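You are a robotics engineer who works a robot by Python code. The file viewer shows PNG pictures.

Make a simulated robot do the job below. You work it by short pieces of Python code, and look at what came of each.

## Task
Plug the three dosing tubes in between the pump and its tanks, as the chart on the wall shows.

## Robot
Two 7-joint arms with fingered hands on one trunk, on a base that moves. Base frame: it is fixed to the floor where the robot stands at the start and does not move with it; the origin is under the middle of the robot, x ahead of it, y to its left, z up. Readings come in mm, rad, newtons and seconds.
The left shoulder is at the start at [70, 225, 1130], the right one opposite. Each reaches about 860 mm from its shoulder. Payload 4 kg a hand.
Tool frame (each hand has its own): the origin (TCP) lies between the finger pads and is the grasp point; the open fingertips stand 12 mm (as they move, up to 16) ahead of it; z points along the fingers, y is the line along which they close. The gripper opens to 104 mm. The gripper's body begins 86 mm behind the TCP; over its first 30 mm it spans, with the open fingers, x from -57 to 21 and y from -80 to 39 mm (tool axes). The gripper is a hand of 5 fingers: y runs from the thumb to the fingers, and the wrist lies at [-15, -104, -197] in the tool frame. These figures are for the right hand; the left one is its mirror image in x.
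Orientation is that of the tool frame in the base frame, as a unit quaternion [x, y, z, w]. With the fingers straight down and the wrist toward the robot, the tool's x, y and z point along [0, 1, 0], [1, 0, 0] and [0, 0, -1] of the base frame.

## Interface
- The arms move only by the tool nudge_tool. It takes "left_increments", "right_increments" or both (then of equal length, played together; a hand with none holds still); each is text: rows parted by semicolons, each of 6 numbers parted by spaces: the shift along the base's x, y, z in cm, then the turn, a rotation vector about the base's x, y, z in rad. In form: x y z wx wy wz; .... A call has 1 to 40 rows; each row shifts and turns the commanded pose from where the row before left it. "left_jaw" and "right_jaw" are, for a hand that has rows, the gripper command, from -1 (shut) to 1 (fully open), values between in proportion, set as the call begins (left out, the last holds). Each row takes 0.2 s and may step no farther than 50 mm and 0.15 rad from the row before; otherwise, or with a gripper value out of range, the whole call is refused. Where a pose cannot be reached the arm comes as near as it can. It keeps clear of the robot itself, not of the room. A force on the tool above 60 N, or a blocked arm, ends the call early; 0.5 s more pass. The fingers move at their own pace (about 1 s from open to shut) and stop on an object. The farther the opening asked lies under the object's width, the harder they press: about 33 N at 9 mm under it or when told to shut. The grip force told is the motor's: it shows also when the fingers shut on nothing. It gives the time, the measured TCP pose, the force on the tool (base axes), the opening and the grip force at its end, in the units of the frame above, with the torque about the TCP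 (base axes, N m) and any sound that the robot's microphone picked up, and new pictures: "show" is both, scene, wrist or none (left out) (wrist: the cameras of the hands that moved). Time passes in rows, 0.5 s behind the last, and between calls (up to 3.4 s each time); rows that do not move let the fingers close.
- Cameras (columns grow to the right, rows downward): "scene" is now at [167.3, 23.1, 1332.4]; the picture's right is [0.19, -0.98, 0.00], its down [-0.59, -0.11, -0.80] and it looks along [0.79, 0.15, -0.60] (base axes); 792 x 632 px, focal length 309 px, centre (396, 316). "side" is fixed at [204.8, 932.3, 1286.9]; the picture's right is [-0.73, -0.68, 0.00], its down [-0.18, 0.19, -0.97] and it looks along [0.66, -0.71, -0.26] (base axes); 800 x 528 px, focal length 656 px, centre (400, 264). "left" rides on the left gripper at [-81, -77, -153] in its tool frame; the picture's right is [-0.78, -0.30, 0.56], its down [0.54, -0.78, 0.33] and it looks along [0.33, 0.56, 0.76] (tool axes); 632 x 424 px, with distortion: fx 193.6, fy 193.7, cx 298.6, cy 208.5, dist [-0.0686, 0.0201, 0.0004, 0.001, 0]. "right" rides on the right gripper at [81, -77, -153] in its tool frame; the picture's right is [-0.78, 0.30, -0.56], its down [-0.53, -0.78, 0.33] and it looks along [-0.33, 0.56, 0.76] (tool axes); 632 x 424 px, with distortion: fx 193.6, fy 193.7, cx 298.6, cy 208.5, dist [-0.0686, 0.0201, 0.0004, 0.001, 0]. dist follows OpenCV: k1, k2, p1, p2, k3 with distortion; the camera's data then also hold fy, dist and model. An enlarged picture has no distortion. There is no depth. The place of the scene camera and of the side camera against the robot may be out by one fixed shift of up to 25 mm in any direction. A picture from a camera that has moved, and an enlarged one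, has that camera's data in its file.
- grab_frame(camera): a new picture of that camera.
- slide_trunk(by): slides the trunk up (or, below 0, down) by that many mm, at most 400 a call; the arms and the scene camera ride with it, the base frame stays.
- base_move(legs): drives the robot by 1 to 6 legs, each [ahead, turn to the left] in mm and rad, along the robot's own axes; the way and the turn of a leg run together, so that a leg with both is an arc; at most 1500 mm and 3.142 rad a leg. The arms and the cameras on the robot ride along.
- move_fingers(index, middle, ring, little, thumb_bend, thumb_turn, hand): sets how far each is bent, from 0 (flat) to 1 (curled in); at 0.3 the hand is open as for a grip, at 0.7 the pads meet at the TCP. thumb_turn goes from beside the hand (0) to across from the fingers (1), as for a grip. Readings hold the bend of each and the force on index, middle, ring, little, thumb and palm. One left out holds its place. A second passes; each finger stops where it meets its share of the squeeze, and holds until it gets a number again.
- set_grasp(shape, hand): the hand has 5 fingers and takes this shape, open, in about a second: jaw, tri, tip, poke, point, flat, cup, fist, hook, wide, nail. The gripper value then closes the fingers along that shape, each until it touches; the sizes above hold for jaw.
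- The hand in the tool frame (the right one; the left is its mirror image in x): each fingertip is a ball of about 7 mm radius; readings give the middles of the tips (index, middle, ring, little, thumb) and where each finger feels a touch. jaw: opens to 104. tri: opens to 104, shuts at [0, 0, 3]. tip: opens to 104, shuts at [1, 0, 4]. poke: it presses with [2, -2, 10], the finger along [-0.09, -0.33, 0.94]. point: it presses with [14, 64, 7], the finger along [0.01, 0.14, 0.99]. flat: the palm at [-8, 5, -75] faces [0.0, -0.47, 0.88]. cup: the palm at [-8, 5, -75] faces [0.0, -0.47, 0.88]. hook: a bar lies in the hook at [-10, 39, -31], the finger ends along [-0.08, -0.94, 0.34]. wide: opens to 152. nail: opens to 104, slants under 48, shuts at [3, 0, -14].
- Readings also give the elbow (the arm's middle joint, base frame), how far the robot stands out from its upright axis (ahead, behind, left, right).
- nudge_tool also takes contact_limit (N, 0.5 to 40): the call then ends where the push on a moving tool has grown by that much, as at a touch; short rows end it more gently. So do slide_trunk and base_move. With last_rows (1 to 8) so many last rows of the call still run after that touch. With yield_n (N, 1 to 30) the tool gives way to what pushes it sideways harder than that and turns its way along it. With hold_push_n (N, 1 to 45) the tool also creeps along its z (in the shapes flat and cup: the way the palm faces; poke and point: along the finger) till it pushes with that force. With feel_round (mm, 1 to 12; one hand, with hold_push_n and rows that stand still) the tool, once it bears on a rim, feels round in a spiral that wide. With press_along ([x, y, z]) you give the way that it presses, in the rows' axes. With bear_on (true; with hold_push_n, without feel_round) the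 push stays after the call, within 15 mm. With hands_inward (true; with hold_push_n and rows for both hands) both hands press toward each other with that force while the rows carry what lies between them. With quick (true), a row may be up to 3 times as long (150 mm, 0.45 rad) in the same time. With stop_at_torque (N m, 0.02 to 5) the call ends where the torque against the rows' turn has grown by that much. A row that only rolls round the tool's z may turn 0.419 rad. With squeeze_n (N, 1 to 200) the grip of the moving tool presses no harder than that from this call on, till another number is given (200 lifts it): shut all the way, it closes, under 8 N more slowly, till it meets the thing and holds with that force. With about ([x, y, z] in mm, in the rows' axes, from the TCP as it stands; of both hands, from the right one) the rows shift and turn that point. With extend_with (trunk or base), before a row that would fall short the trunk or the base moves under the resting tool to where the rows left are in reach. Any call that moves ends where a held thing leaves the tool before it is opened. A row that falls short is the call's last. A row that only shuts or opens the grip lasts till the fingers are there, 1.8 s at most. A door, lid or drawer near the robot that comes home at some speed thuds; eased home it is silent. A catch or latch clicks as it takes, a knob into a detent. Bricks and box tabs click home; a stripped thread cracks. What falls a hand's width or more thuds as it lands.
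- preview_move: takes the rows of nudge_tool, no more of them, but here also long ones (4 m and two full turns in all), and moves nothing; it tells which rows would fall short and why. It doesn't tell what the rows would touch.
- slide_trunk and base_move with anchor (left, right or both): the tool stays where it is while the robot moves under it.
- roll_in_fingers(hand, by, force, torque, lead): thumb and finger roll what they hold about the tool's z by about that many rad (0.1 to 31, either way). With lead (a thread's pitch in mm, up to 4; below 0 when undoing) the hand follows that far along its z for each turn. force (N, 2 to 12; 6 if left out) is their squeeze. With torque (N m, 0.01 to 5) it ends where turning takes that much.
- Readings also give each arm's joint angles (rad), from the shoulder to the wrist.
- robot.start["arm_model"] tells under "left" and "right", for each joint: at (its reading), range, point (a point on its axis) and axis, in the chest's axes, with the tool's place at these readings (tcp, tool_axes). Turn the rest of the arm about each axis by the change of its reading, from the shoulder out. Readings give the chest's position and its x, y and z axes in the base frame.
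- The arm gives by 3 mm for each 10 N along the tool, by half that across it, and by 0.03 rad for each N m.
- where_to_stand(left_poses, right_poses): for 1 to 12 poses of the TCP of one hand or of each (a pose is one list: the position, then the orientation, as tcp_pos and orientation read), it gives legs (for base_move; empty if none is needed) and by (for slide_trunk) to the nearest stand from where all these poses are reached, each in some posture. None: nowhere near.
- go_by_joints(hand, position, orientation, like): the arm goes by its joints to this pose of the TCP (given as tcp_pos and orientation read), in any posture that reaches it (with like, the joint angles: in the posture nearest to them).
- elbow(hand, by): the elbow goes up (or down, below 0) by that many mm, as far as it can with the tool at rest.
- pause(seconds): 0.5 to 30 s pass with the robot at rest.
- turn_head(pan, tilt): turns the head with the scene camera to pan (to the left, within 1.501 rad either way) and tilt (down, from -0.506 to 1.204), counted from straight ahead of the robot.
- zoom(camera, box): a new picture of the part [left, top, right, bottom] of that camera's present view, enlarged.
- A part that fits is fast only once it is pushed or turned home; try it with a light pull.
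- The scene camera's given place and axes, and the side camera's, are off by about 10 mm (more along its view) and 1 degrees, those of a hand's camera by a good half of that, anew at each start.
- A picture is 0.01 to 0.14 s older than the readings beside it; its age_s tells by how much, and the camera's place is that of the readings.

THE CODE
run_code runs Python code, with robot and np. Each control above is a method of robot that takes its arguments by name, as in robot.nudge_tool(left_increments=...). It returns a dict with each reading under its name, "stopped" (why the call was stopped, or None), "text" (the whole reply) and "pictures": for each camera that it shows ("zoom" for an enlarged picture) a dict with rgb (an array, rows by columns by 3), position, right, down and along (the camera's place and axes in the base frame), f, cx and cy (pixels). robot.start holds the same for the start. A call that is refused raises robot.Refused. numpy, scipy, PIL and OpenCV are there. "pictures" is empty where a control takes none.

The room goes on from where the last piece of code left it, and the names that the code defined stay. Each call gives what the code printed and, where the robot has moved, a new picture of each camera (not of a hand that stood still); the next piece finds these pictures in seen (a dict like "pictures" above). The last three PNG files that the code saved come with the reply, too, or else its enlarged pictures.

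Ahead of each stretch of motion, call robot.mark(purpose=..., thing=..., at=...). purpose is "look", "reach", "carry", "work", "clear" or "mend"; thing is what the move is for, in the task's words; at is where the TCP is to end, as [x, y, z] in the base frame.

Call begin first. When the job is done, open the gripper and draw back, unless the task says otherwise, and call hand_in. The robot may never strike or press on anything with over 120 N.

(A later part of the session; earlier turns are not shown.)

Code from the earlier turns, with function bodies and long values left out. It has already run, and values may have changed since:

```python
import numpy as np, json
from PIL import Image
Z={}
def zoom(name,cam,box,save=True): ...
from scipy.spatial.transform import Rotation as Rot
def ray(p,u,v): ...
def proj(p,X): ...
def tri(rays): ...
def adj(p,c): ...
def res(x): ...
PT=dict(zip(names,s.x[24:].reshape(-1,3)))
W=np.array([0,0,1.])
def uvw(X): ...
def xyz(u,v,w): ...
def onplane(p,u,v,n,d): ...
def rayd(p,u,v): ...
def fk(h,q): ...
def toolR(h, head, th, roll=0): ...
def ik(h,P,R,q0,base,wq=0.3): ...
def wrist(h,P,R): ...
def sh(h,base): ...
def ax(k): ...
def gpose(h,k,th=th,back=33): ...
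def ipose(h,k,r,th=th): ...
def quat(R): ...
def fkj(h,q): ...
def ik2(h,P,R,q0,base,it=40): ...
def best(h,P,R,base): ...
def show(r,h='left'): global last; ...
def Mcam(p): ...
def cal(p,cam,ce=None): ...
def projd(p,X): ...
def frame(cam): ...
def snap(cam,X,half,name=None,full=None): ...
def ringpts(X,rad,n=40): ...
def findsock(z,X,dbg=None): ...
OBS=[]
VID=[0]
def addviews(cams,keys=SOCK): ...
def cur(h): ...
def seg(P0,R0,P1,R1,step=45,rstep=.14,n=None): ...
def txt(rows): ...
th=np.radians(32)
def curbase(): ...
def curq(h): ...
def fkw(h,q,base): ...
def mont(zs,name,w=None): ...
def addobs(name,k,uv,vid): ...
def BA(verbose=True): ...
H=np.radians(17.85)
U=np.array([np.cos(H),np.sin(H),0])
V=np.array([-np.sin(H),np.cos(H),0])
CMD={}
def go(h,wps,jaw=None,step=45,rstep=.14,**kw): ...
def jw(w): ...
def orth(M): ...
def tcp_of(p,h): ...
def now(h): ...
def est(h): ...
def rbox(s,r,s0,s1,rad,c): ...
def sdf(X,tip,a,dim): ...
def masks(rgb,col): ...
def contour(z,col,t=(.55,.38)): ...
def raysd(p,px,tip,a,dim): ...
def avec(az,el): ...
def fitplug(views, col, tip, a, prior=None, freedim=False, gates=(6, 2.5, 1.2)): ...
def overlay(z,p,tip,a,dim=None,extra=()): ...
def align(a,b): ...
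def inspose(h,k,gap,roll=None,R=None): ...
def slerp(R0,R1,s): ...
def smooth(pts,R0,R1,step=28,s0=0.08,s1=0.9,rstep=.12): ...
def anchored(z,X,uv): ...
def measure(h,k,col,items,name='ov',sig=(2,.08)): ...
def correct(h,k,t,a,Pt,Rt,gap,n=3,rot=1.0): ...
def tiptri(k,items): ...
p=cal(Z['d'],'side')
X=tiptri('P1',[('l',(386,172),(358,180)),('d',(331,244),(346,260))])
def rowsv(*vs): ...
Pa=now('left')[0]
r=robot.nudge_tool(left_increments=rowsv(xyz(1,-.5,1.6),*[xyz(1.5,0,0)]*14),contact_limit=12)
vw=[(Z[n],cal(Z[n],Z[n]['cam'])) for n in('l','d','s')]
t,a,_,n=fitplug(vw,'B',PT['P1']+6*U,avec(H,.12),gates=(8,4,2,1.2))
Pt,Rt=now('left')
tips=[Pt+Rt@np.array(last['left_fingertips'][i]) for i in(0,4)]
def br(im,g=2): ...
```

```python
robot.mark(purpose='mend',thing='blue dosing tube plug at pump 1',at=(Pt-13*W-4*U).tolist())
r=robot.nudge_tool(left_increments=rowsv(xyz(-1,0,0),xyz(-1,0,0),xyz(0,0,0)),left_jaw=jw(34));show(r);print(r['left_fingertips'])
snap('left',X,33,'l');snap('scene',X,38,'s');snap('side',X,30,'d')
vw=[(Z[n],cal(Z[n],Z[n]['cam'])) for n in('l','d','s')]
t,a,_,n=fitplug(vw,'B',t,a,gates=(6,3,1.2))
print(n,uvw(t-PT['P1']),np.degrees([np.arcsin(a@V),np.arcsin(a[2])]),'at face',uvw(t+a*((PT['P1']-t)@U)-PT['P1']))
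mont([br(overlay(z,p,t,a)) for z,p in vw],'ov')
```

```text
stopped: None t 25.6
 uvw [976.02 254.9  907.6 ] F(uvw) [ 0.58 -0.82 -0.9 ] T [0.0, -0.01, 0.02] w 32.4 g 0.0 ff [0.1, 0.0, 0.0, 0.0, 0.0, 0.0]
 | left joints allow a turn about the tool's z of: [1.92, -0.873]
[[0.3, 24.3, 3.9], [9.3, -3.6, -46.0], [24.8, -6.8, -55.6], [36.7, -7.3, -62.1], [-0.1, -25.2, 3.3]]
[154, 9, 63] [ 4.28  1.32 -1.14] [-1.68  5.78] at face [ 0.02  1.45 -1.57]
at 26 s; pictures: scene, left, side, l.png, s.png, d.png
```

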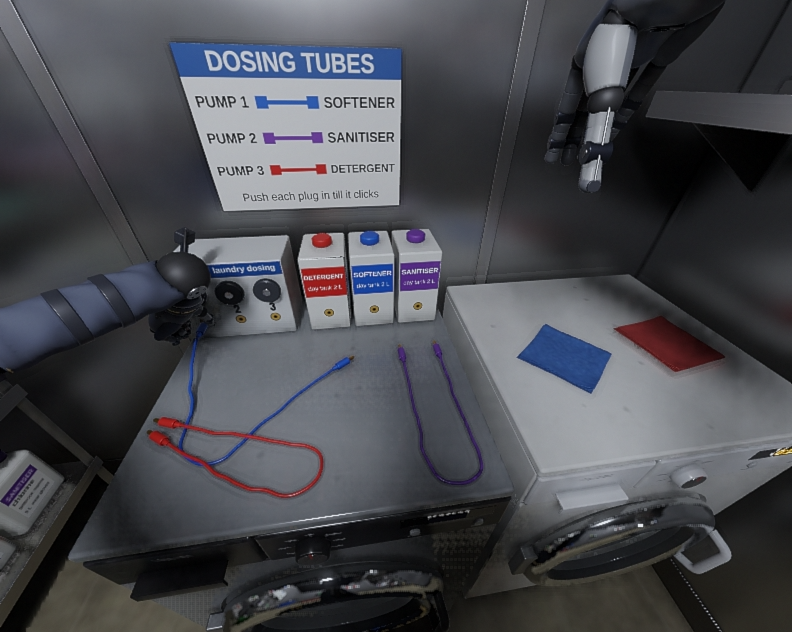

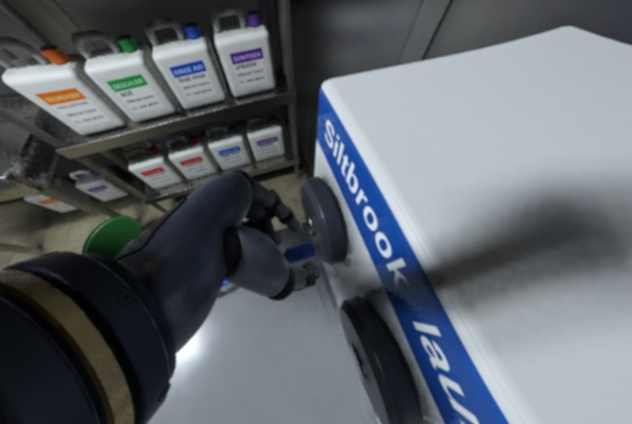

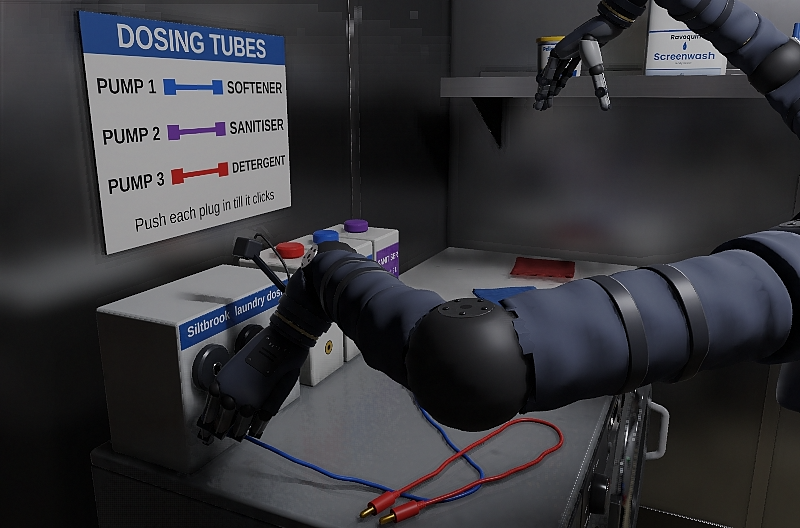

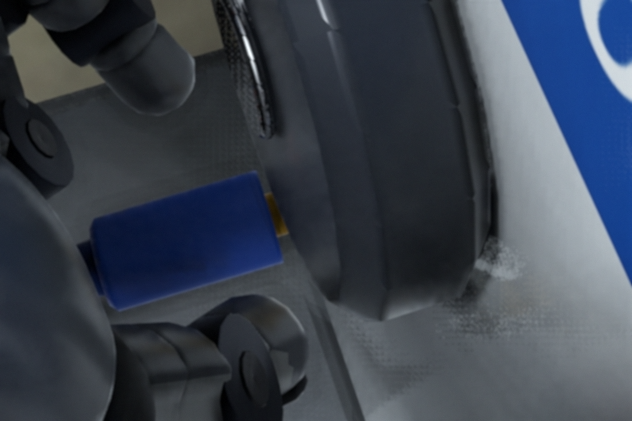

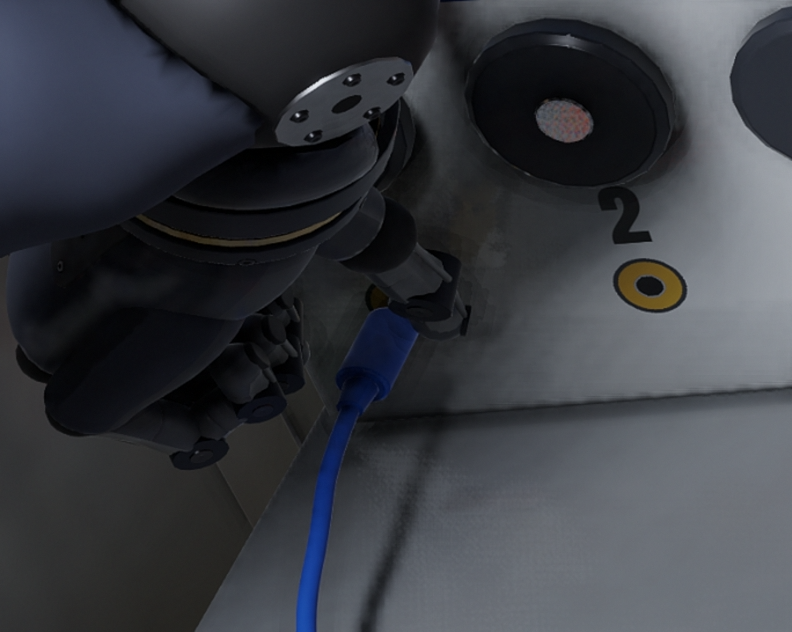

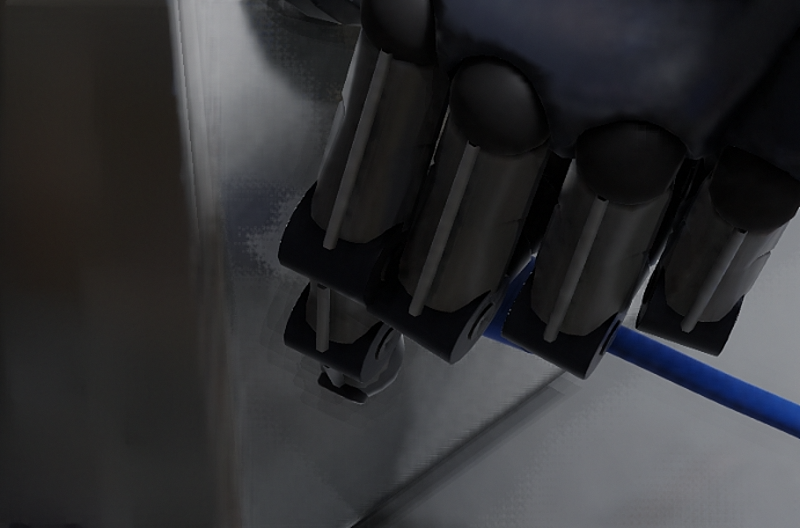

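```python
S=PT['P1']
thru=lambda t,a:uvw(t+a*((S-t)@U)-S)[1:]/.1
p2=findsock(Z['s'],PT['P2']);print(p2)
ps=anchored(Z['s'],PT['P2'],p2[0])[0]
t,a,_,n=fitplug([vw[1],(Z['s'],ps)],'B',S+7*U,avec(H,.05),prior=thru,gates=(4,2,1.2))
print(n,uvw(t-S),np.degrees([np.arcsin(a@V),np.arcsin(a[2])]))
tl,al,_,n=fitplug(vw[:1],'B',t,a,prior=lambda t2,a2:[(t2[2]-t[2])/.1,(a2[2]-a[2])/.003],gates=(4,2,1.2));print('left',uvw(tl-S),np.degrees([np.arcsin(al@V),np.arcsin(al[2])]))
Pt,Rt=now('left');print('TCP',uvw(Pt),'plug s=33 in tool',Rt.T@(t-33*a-Pt),Rt.T@(tl-33*al-Pt),Rt.T@a)
tips=[Pt+Rt@np.array(last['left_fingertips'][i]) for i in(0,4)]
mont([br(overlay(z,p,tt,aa,extra=[(X_,7) for X_ in tips])) for (z,p),tt,aa in zip([vw[0],vw[1],(Z['s'],ps)],[tl,t,t],[al,a,a])],'ov')
```

```text
(array([650.27, 285.75]), 0.9952719625855914)
[15, 68] [ 6.03 -0.17  0.43] [-1.67  4.11]
left [3.96 1.01 0.41] [-1.36  4.14]
TCP [976.04 254.25 906.77] plug s=33 in tool [ 6.38 -1.96  5.5 ] [ 8.08 -0.91  4.36] [-0.89 -0.07  0.44]
at 26 s; pictures: none, as the robot has not moved
```

```python
d=xyz(-9,-1.5,-8.5)
r=robot.nudge_tool(left_increments=rowsv(d/3,d/3,d/3,0*d));show(r)
r=robot.nudge_tool(left_increments=rowsv(*[0*d]*6),left_jaw=-1,squeeze_n=200);show(r);print(r['left_fingertips'],r['left_touch'] if 'left_touch' in r else None)
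snap('left',X,33,'l');snap('scene',X,38,'s');snap('side',X,30,'d');None
```

```text
stopped: None t 26.6
 uvw [966.62 255.4  899.7 ] F(uvw) [-0.53 -0.67 -1.1 ] T [0.03, 0.0, -0.02] w 32.4 g 0.0 ff [0.0, 0.1, 0.0, 0.1, 0.1, 0.0]
 | left joints allow a turn about the tool's z of: [1.92, -0.873]
stopped: None t 29.1
 uvw [968.05 254.31 900.  ] F(uvw) [ 1.83  0.78 -0.7 ] T [0.0, 0.03, -0.02] w 6.4 g 33.1 ff [30.0, 0.0, 0.0, 0.1, 30.0, 0.1]
 | left joints allow a turn about the tool's z of: [1.92, -0.873]
[[-0.5, 8.2, 3.5], [9.3, -2.8, -58.6], [24.4, -5.5, -64.1], [36.0, -6.3, -69.8], [1.2, -13.9, 1.5]] [[-1.1, 4.6, 4.0], None, None, None, [-0.3, -9.9, 3.7]]
at 29 s; pictures: scene, left, side, l.png, s.png, d.png
```

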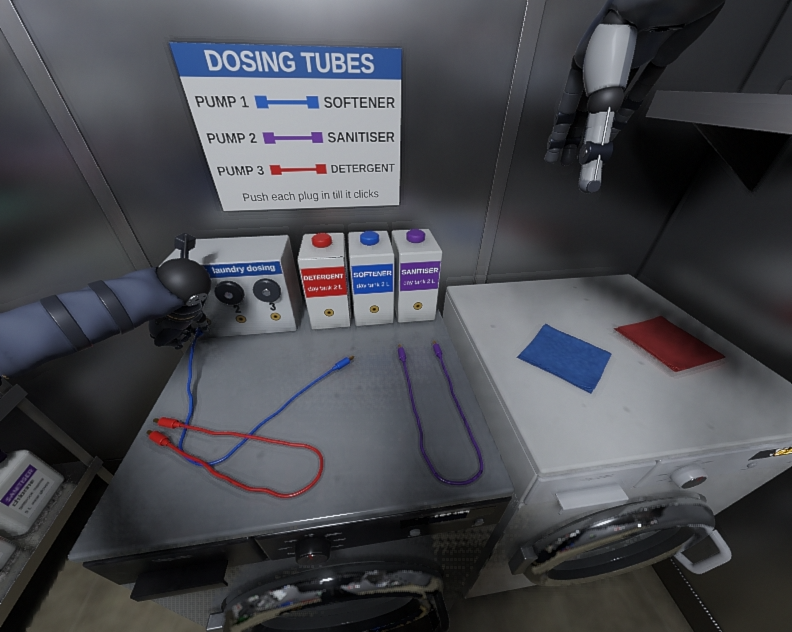

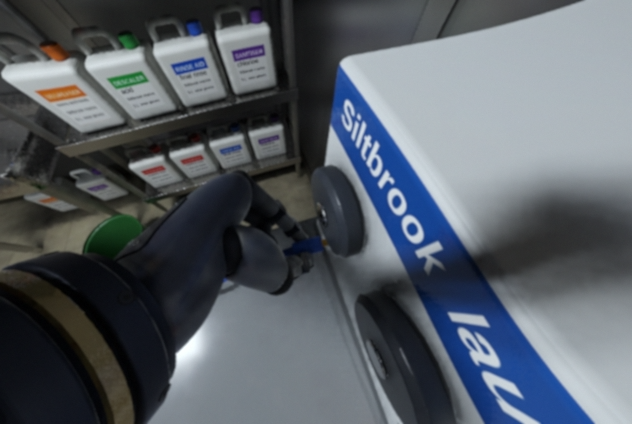

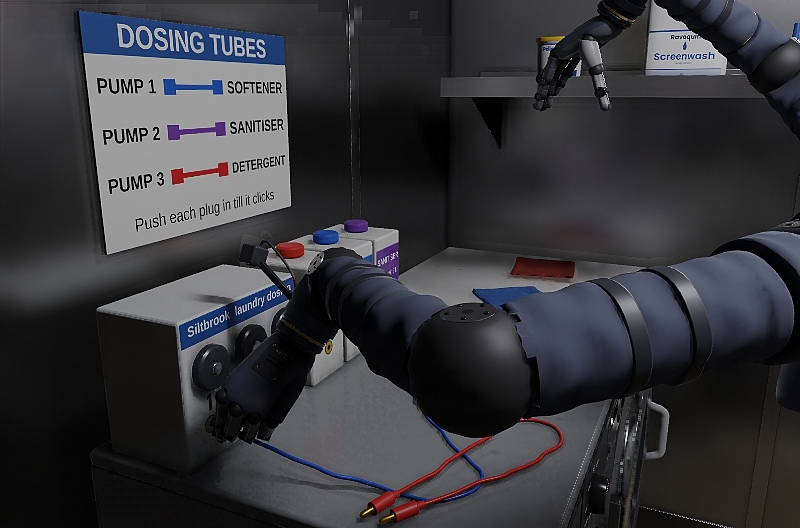

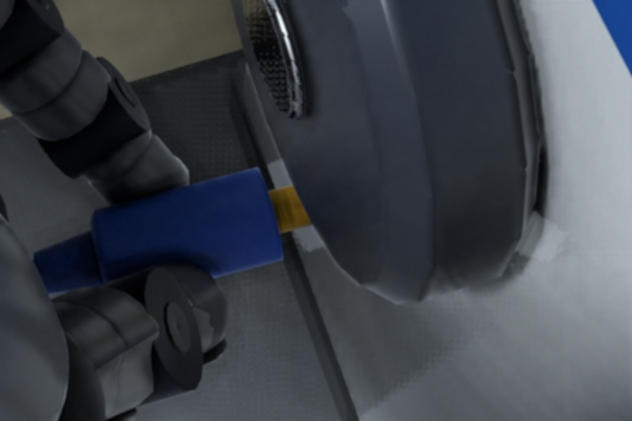

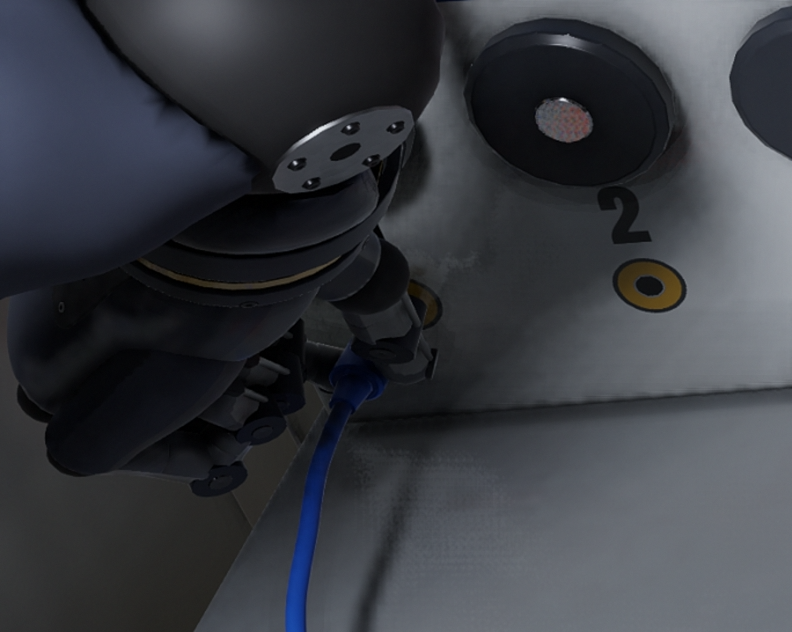

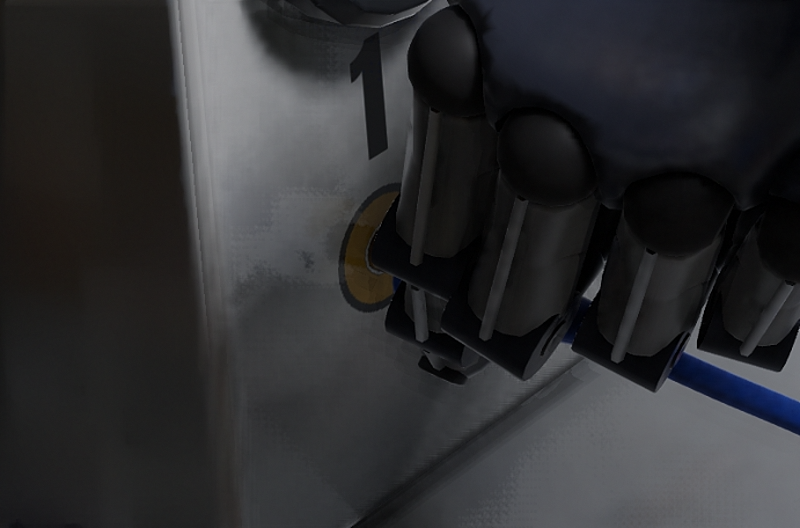

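```python
vw=[(Z[n],cal(Z[n],Z[n]['cam'])) for n in('l','d','s')]
ps=anchored(Z['s'],PT['P2'],findsock(Z['s'],PT['P2'])[0])[0]
t,a,_,n=fitplug([vw[1],(Z['s'],ps)],'B',t,a,prior=lambda t2,a2:np.r_[thru(t2,a2),((t2-S)@U-6)/.7],gates=(4,2,1.2))
print(n,uvw(t-S),np.degrees([np.arcsin(a@V),np.arcsin(a[2])]))
tl,al,_,n=fitplug(vw[:1],'B',t,a,prior=lambda t2,a2:[(t2[2]-t[2])/.1,(a2[2]-a[2])/.003],gates=(4,2,1.2));print('left',uvw(tl-S),np.degrees([np.arcsin(al@V),np.arcsin(al[2])]))
Pt,Rt=now('left');print('in tool',Rt.T@(tl-Pt),Rt.T@al)
am=(a+al)/np.linalg.norm(a+al);Rc=align(am,U);rv=Rot.from_matrix(Rc).as_rotvec();dP=S+Rc@(Pt-S)-Pt;print(uvw(dP),np.degrees(rv))
assert np.linalg.norm(rv)<.15
robot.mark(purpose='work',thing='blue dosing tube plug into pump 1',at=(Pt+12*U).tolist())
def heard(r):return [l for l in r['text'].split('\n') if 'sound' in l or 'click' in l or 'heard' in l]
r=robot.nudge_tool(left_increments=txt([np.r_[dP/2+1.5*U,rv/2]]*2));show(r)
for i in range(5):
    F=-uvw(np.array(r['left_contact_force']))[0]
    if heard(r) or F>22:break
    r=robot.nudge_tool(left_increments=rowsv(3*U));show(r);print(r['left_touch'])
snap('left',X,33,'l');snap('scene',X,38,'s');snap('side',X,30,'d');None
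```

```text
[45, 28] [ 6.01 -0.31  0.17] [-3.16  1.81]
left [4.45 1.   0.16] [-2.96  1.83]
in tool [-31.47  -3.27  17.54] [-0.87 -0.08  0.48]
[-0.13 -1.69  1.01] [-0.56  1.73  3.06]
stopped: None t 30.0
 uvw [968.66 253.27 901.  ] F(uvw) [-3.45  0.69 -0.3 ] T [0.02, 0.02, 0.01] w 6.2 g 32.8 ff [29.9, 0.1, 0.1, 0.0, 29.2, 0.0]
 | left joints allow a turn about the tool's z of: [1.92, -0.873]
stopped: None t 30.5
 uvw [972.89 251.7  901.6 ] F(uvw) [-4.34  1.19 -1.6 ] T [0.03, 0.03, 0.01] w 6.2 g 33.7 ff [29.9, 0.0, 0.0, 0.0, 29.0, 0.1]
 | left joints allow a turn about the tool's z of: [1.92, -0.873]
[[-0.7, 6.0, 3.9], None, None, None, [1.4, -9.3, 1.2]]
stopped: None t 30.9
 uvw [972.81 252.46 901.7 ] F(uvw) [-7.41  1.13 -0.8 ] T [0.0, 0.0, 0.02] w 6.2 g 33.2 ff [29.4, 0.0, 0.0, 0.0, 28.9, 0.1]
 | left joints allow a turn about the tool's z of: [1.92, -0.873]
[[-1.3, 6.6, 4.4], None, None, None, [1.8, -8.9, 2.3]]
stopped: None t 31.4
 uvw [974.77 252.99 901.8 ] F(uvw) [-12.05  -0.22  -1.6 ] T [0.01, 0.03, 0.02] w 6.4 g 33.1 ff [28.8, 0.0, 0.0, 0.0, 28.9, 0.0]
 | left joints allow a turn about the tool's z of: [1.92, -0.873]
[[-0.7, 5.7, 3.7], None, None, None, [1.9, -7.5, 1.9]]
stopped: None t 32.2
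 uvw [976.23 251.99 901.6 ] F(uvw) [-15.52  -0.89   0.  ] T [-0.03, -0.02, 0.06] w 7.1 g 32.3 ff [28.5, 0.0, 0.0, 0.1, 29.6, 0.1]
 | left joints allow a turn about the tool's z of: [1.92, -0.873]
[[-0.6, 5.7, 3.7], None, None, None, [0.9, -7.7, 2.1]]
stopped: None t 32.9
 uvw [979.07 253.28 900.6 ] F(uvw) [-13.88  -0.68   1.4 ] T [0.03, 0.07, 0.08] w 7.2 g 33.0 ff [29.0, 0.0, 0.1, 0.0, 30.2, 0.0]
 | left joints allow a turn about the tool's z of: [1.92, -0.873]
 | heard: snap
[[-0.7, 5.9, 4.4], None, None, None, [1.8, -7.5, 1.8]]
at 33 s; pictures: scene, left, side, l.png, s.png, d.png
```

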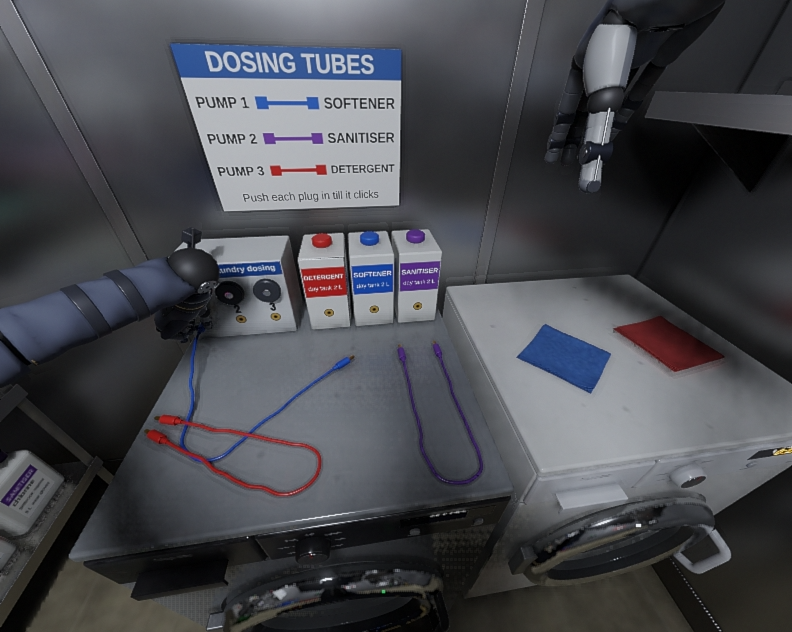

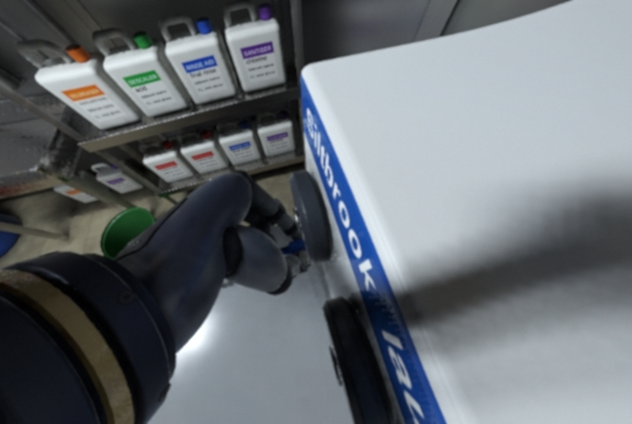

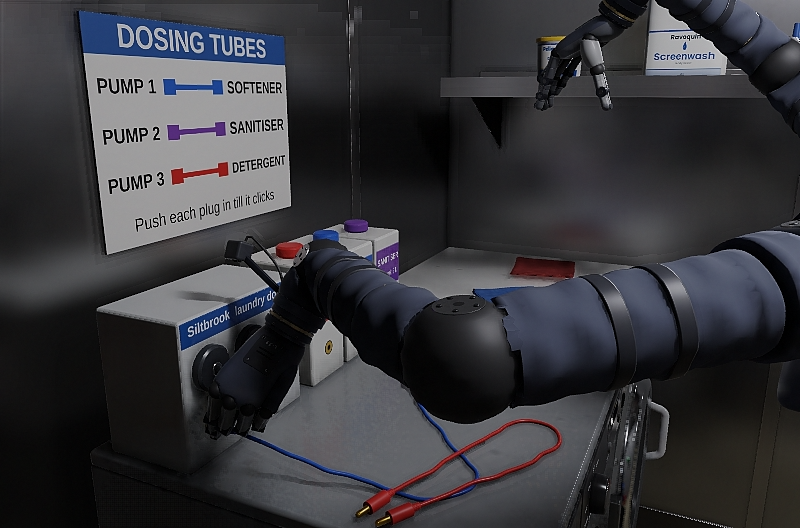

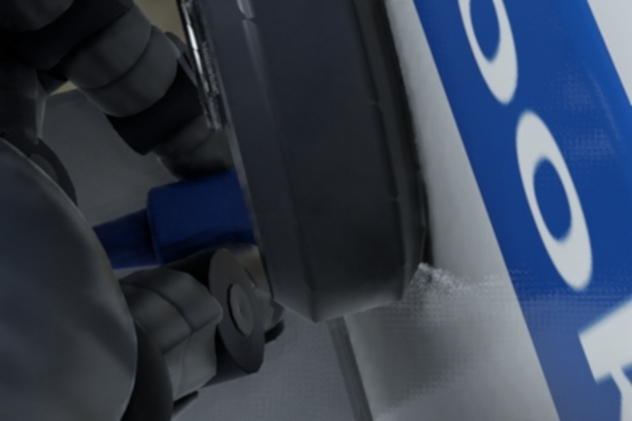

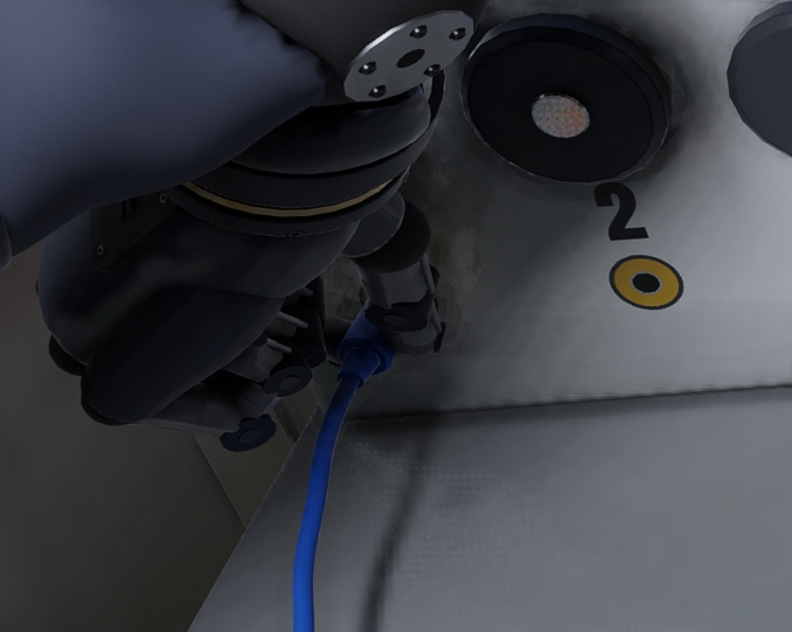

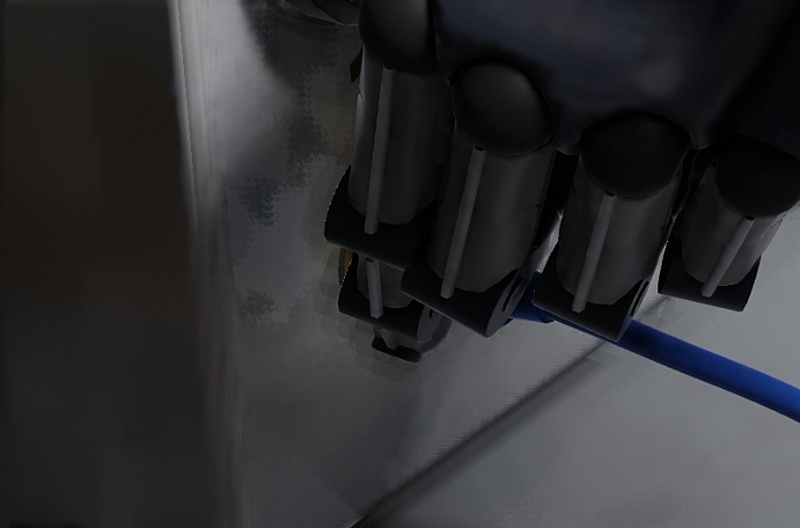

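```python
r=robot.nudge_tool(left_increments=rowsv(-3*U,-3*U,-2*U,0*U,0*U));show(r);print(uvw(np.array(r['left_mean force'])))
```

```text
stopped: None t 34.1
 uvw [979.21 251.45 900.2 ] F(uvw) [-0.07 -2.18  1.7 ] T [0.0, 0.0, -0.05] w 7.0 g 32.9 ff [28.9, 0.0, 0.0, 0.0, 31.2, 0.1]
 | left joints allow a turn about the tool's z of: [1.92, -0.873]
[ 0.3  -1.14  1.64]
at 34 s; pictures: scene, side
```

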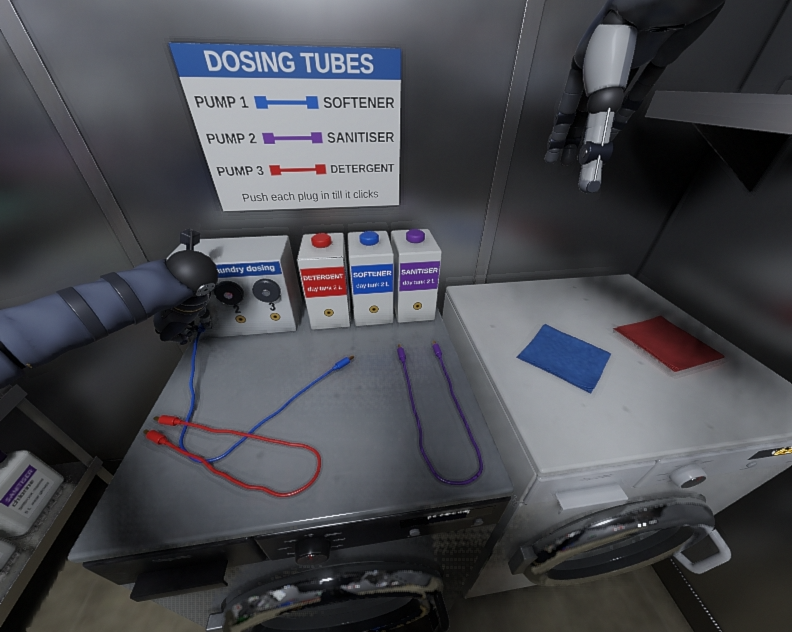

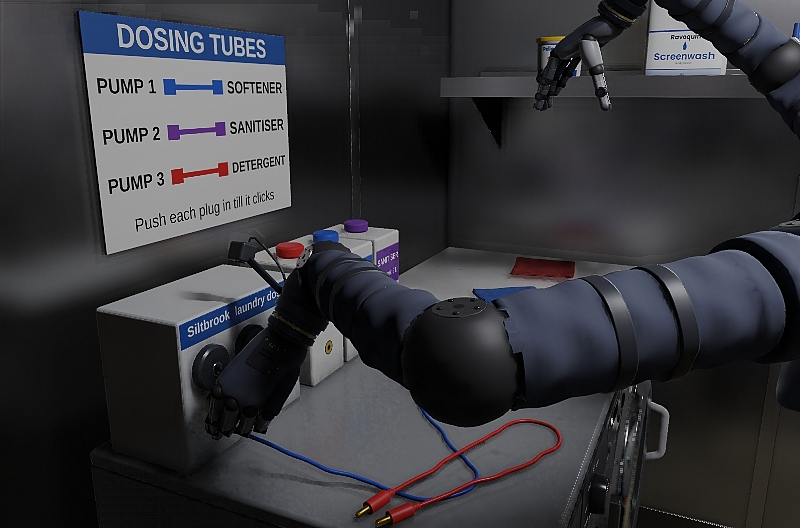

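```python
r=robot.nudge_tool(left_increments=rowsv(-2.5*U,0*U,0*U));show(r);print(uvw(np.array(r['left_mean force'])))
ZT=858.3
def locate(col,guess_tip,guess_a,cams,name='ov',flat=True,half=45,gates=(14,7,3,1.2)):
    zs=[]
    for c in cams:
        z=snap(c,guess_tip-25*guess_a,half)
        if z is not None:zs.append((z,cal(z,c)))
    pr=(lambda t,a:[((t-29*a)[2]-ZT)/.4,a[2]/.02]) if flat else None
    t,a,_,n=fitplug(zs,col,guess_tip,guess_a,prior=pr,gates=gates)
    print(n,'tip',uvw(t),'heading rel U',np.degrees(np.arctan2(a@V,a@U)),'pitch',np.degrees(np.arcsin(a[2])))
    mont([br(overlay(z,p,t,a),1.4) for z,p in zs],name);return t,a
ps=cal(frame('scene'),'scene');gt=onplane(ps,354,358,W,ZT);gb=onplane(ps,335,368,W,ZT);ga=(gt-gb)/np.linalg.norm(gt-gb);print(uvw(gt),uvw(ga))
tB,aB=locate('B',gt,ga,['scene','right'])
```

```text
stopped: None t 34.8
 uvw [976.34 250.69 900.2 ] F(uvw) [ 7.04 -2.27  1.5 ] T [0.04, -0.03, -0.1] w 7.0 g 33.3 ff [28.1, 0.0, 0.1, 0.1, 30.7, 0.0]
 | left joints allow a turn about the tool's z of: [1.92, -0.873]
[ 6.89 -1.71  1.47]
[888.22 -70.95 858.3 ] [ 0.52 -0.86  0.  ]
[105, 132] tip [892.62 -71.1  859.04] heading rel U -53.302982884030314 pitch -0.2908292203895056
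at 35 s; pictures: scene, side, ov.png
```

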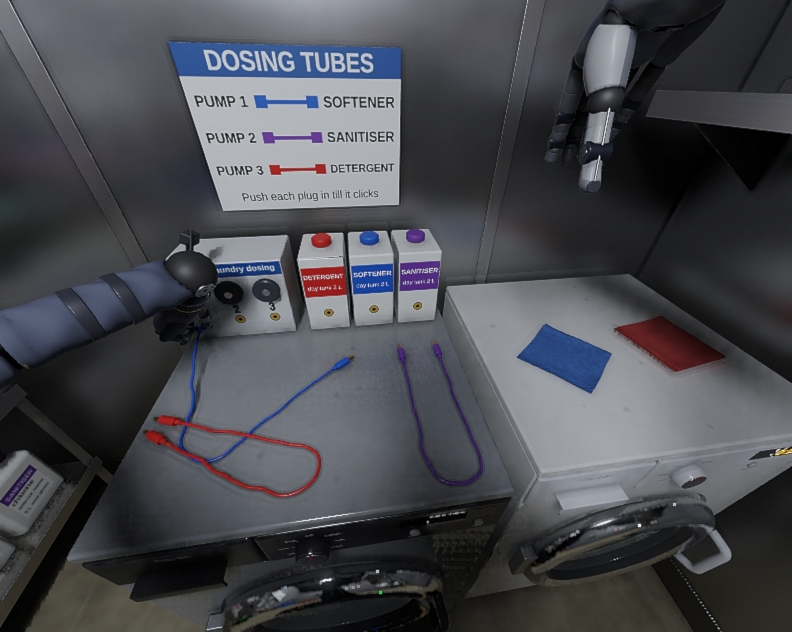

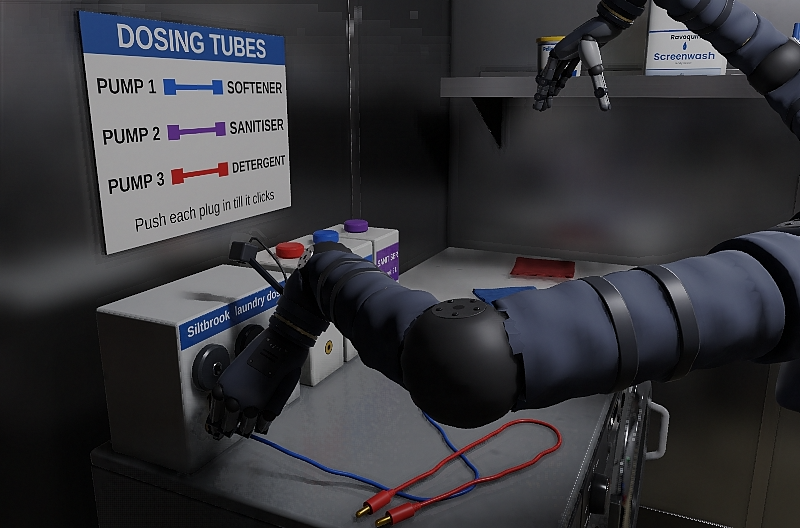

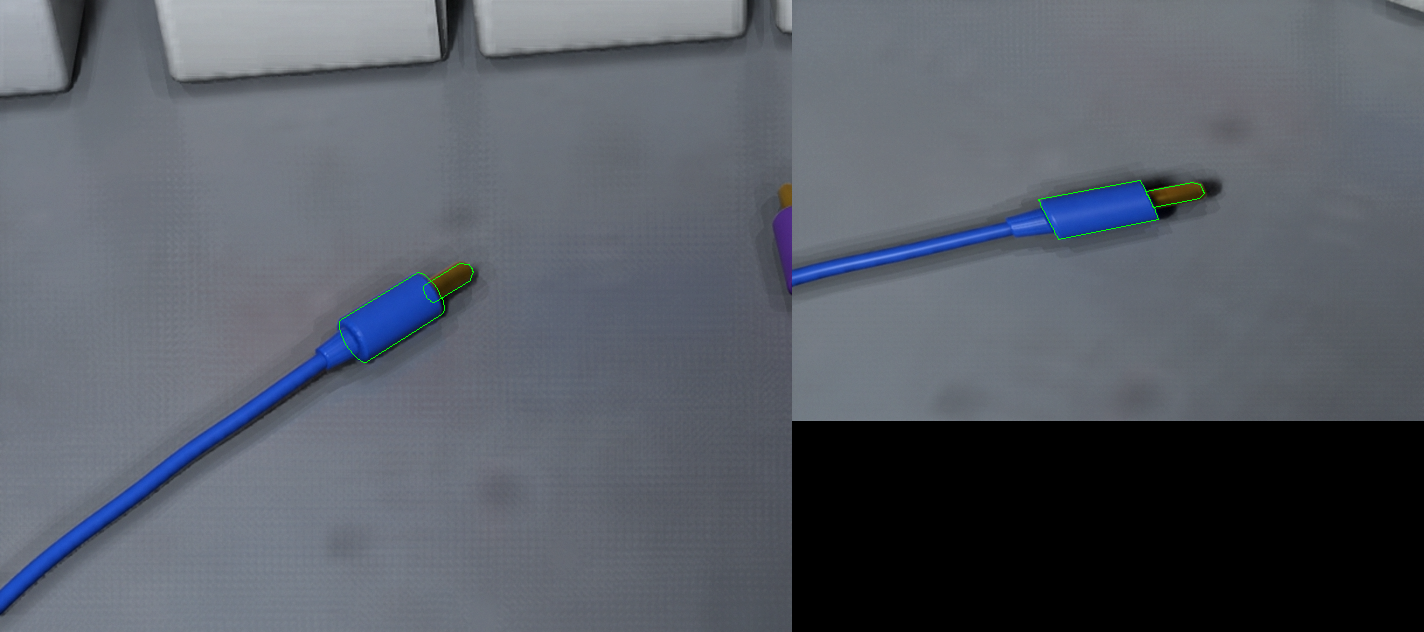

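```python
P0,R0=now('left')
robot.mark(purpose='clear',thing='blue dosing tube plug at pump 1',at=(P0-30*R0[:,2]).tolist())
r=robot.nudge_tool(left_increments=rowsv(2*U,0*U,0*U),left_jaw=jw(32));show(r)
def grasp_pose(h,t,a,s=35,yo=1.0,th_=None):
    R=toolR(h,np.arctan2(a[1],a[0]),th if th_ is None else th_);G=t-s*a;G=np.r_[G[:2],ZT]
    return G-R@[0,yo,3.5],R
Pg,Rg=grasp_pose('left',tB,aB);print(uvw(Pg))
P0,R0=est('left');CMD['left']=(P0,R0)
wp=smooth([P0,P0-28*R0[:,2]+8*W,xyz(915,170,955),Pg+xyz(-5,40,65),Pg+[0,0,24]],R0,Rg,step=35,s0=.12,s1=.9)
t_=go('left',wp,preview=True)
if 'short' not in t_ and r['left_grip_width']>24:
    robot.mark(purpose='reach',thing='second blue dosing tube plug',at=Pg.tolist())
    r=go('left',wp+[wp[-1]+(None,)][:0])
CMD.clear()
addviews(['left','scene'],['P2','P3','TD','TS','TN'])
snap('side',PT['P1']-20*U,40,'d');snap('scene',PT['P1']-20*U,40,'s')
tB2,aB2=locate('B',tB,aB,['left'],gates=(6,3,1.2))
```

```text
stopped: None t 36.6
 uvw [977.2  250.73 900.8 ] F(uvw) [ 0.23 -0.91  0.9 ] T [0.01, 0.02, 0.01] w 34.0 g 0.2 ff [0.0, 0.0, 0.0, 0.0, 0.0, 0.1]
 | left joints allow a turn about the tool's z of: [1.92, -0.873]
[869.79 -42.15 861.27]
15 rows every row is in reach
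left fingertips at the last pose, as now bent (base frame): [[855.0, 244.0, 882.0], [811.0, 243.0, 921.0], [795.0, 251.0, 919.0], [784.0, 257.0, 918.0], [828.0, 206.0, 884.0]]
stopped: None t 40.2
 uvw [871.18 -39.33 885.8 ] F(uvw) [ 0.92 -0.09 -0.5 ] T [-0.03, 0.01, 0.03] w 34.0 g 0.1 ff [0.0, 0.0, 0.1, 0.0, 0.1, 0.0]
 | left joints allow a turn about the tool's z of: [6.283, -1.047]
 err [1.39 2.82 0.53] [ 0.11 -0.19  0.26] tips [-0.3, 23.2, 4.5] [-1.5, -24.5, 1.9]
left P2 [0.1 0.7] a1.03; P3 [-0.   0.5] a1.04; TD [0.1 0.2] a1.03; TS [0.4 0.1] a1.04; TN [ 1.  -0.1] a1.05
scene P2 [0.2 0. ] a1.02; P3 [0.1 0. ] a1.02; TD [-0.9 -0.4] a0.88; TS [0.1 0.1] a1.04; TN [0.2 0. ] a1.05
[130] tip [893.03 -70.46 858.53] heading rel U -53.623203647288214 pitch 0.25536063719337593
at 40 s; pictures: scene, left, side, d.png, s.png, ov.png
```

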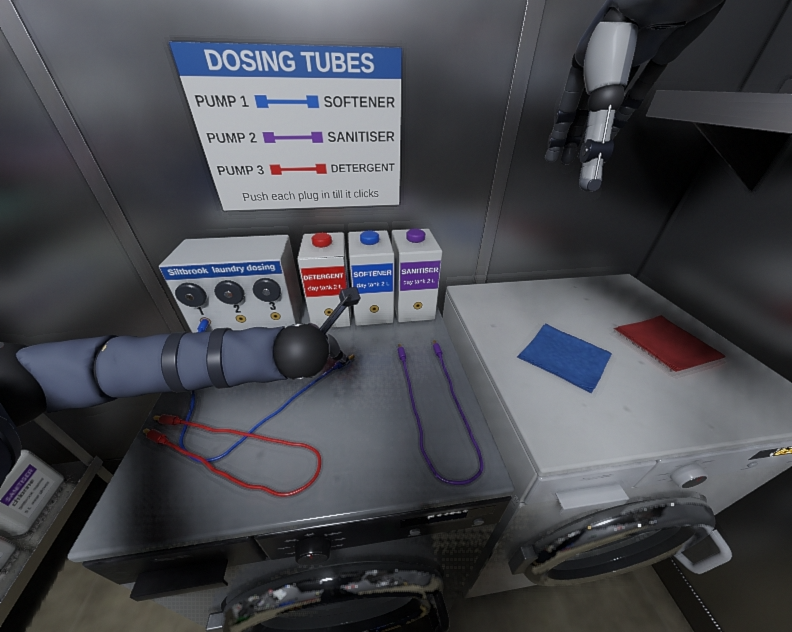

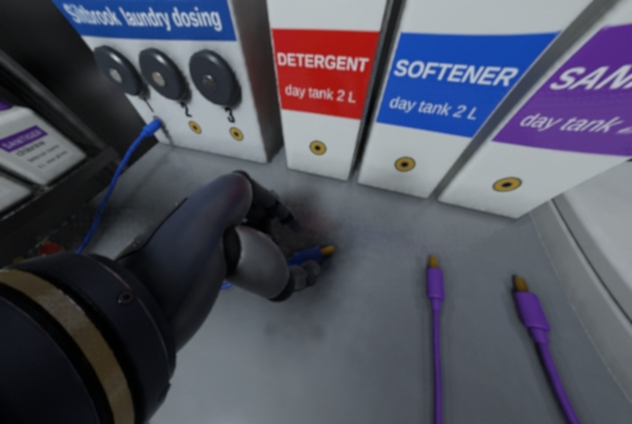

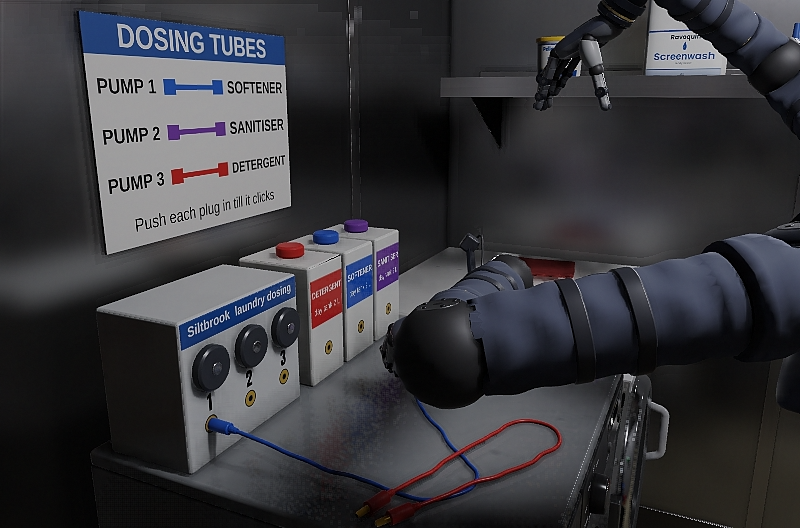

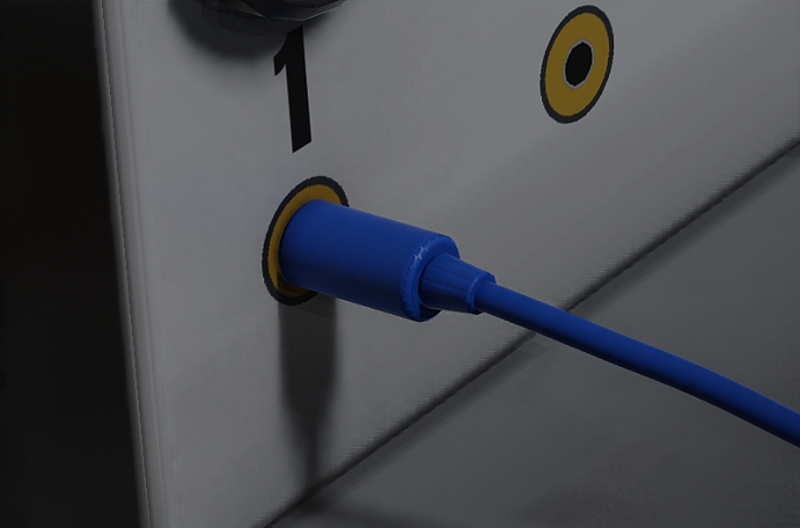

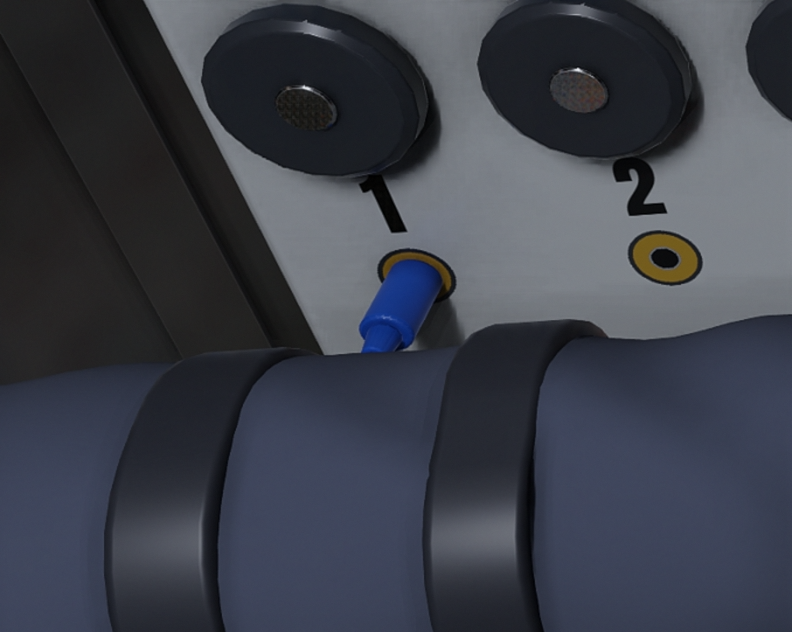

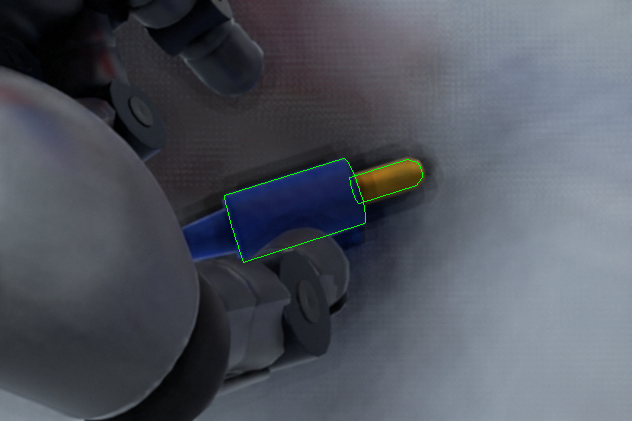

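```python
OBS[:]=[o for o in OBS if not(o[0]==VID[0] and o[2]=='TD')]
Pg,Rg=grasp_pose('left',tB2,aB2);Pg[2]=859.3
CMD['left']=est('left');print(uvw(CMD['left'][0]))
r=go('left',[(Pg+[0,0,6],Rg,7),(Pg,Rg,2)],jaw=jw(28));CMD.clear();print(r['left_fingertips'],r.get('left_touch'),uvw(now('left')[0]))
snap('left',tB2-28*aB2,35,'l');None
```

```text
[871.09 -39.95 885.95]
stopped: None t 41.8
 uvw [869.73 -43.17 862.1 ] F(uvw) [0.94 0.64 4.8 ] T [-0.02, -0.02, -0.05] w 28.7 g 0.0 ff [2.1, 0.0, 0.0, 0.1, 3.3, 0.1]
 | left joints allow a turn about the tool's z of: [6.283, -1.222]
 err [-0.63 -1.79  2.8 ] [-0.06 -0.29  0.18] tips [-0.3, 19.8, 4.6] [-0.9, -20.9, 2.9]
[[-0.3, 19.8, 4.6], [7.6, -4.3, -47.4], [24.8, -7.3, -54.9], [36.7, -7.0, -61.4], [-0.9, -20.9, 2.9]] [[5.0, 20.9, 11.2], None, None, None, [4.9, -22.6, 11.3]] [869.89 -42.6  862.01]
at 42 s; pictures: scene, left, side, l.png
```

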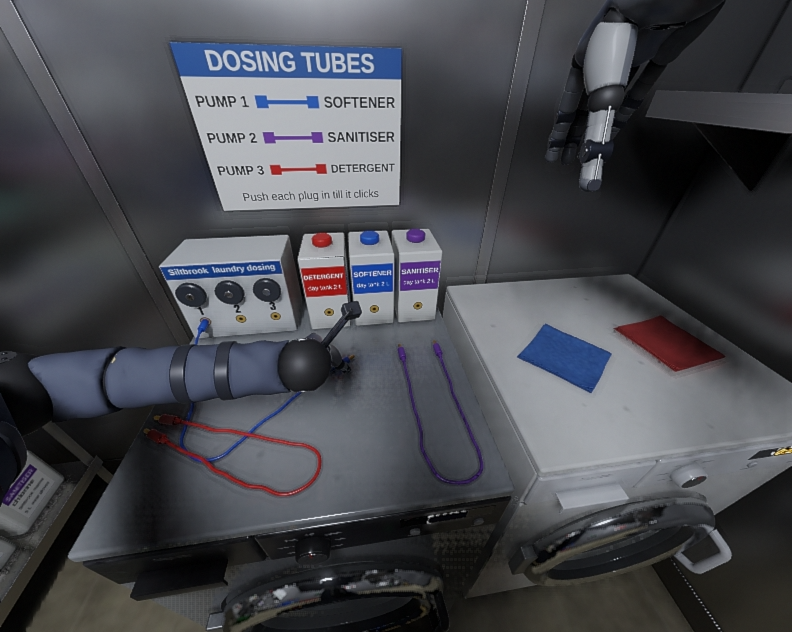

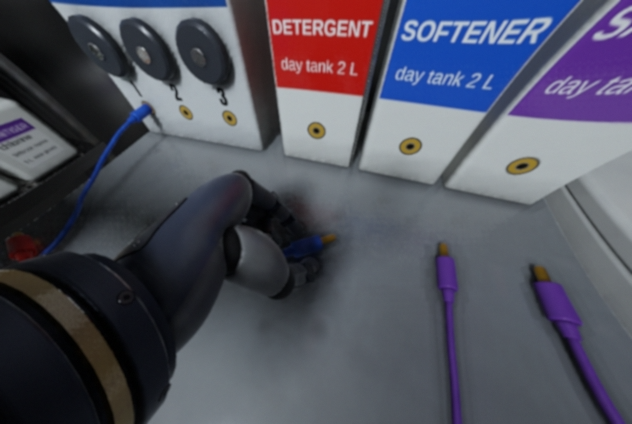

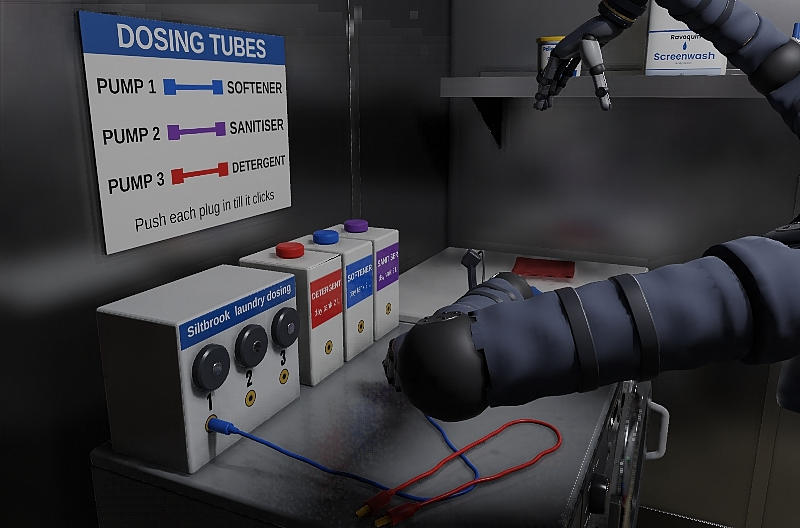

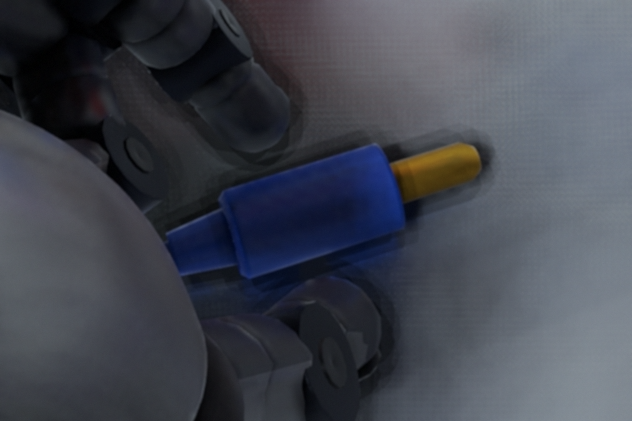

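```python
r=robot.nudge_tool(left_increments=rowsv(*[0*U]*5),left_jaw=-1);show(r);print(r['left_fingertips'],r.get('left_touch'))
snap('left',tB2-28*aB2,35,'l');None
```

```text
stopped: None t 43.3
 uvw [868.91 -42.8  862.2 ] F(uvw) [-1.67 -0.93  5.4 ] T [-0.03, 0.0, -0.02] w 7.5 g 32.7 ff [28.5, 0.0, 0.1, 0.0, 31.5, 0.0]
 | left joints allow a turn about the tool's z of: [6.283, -1.222]
[[-1.6, 10.0, 3.9], [8.8, -3.3, -50.2], [24.4, -7.3, -58.0], [37.0, -7.9, -64.1], [-1.8, -11.3, 2.8]] [[-0.4, 6.7, 4.8], None, None, None, [-1.7, -6.5, 3.2]]
at 43 s; pictures: scene, left, side, l.png
```

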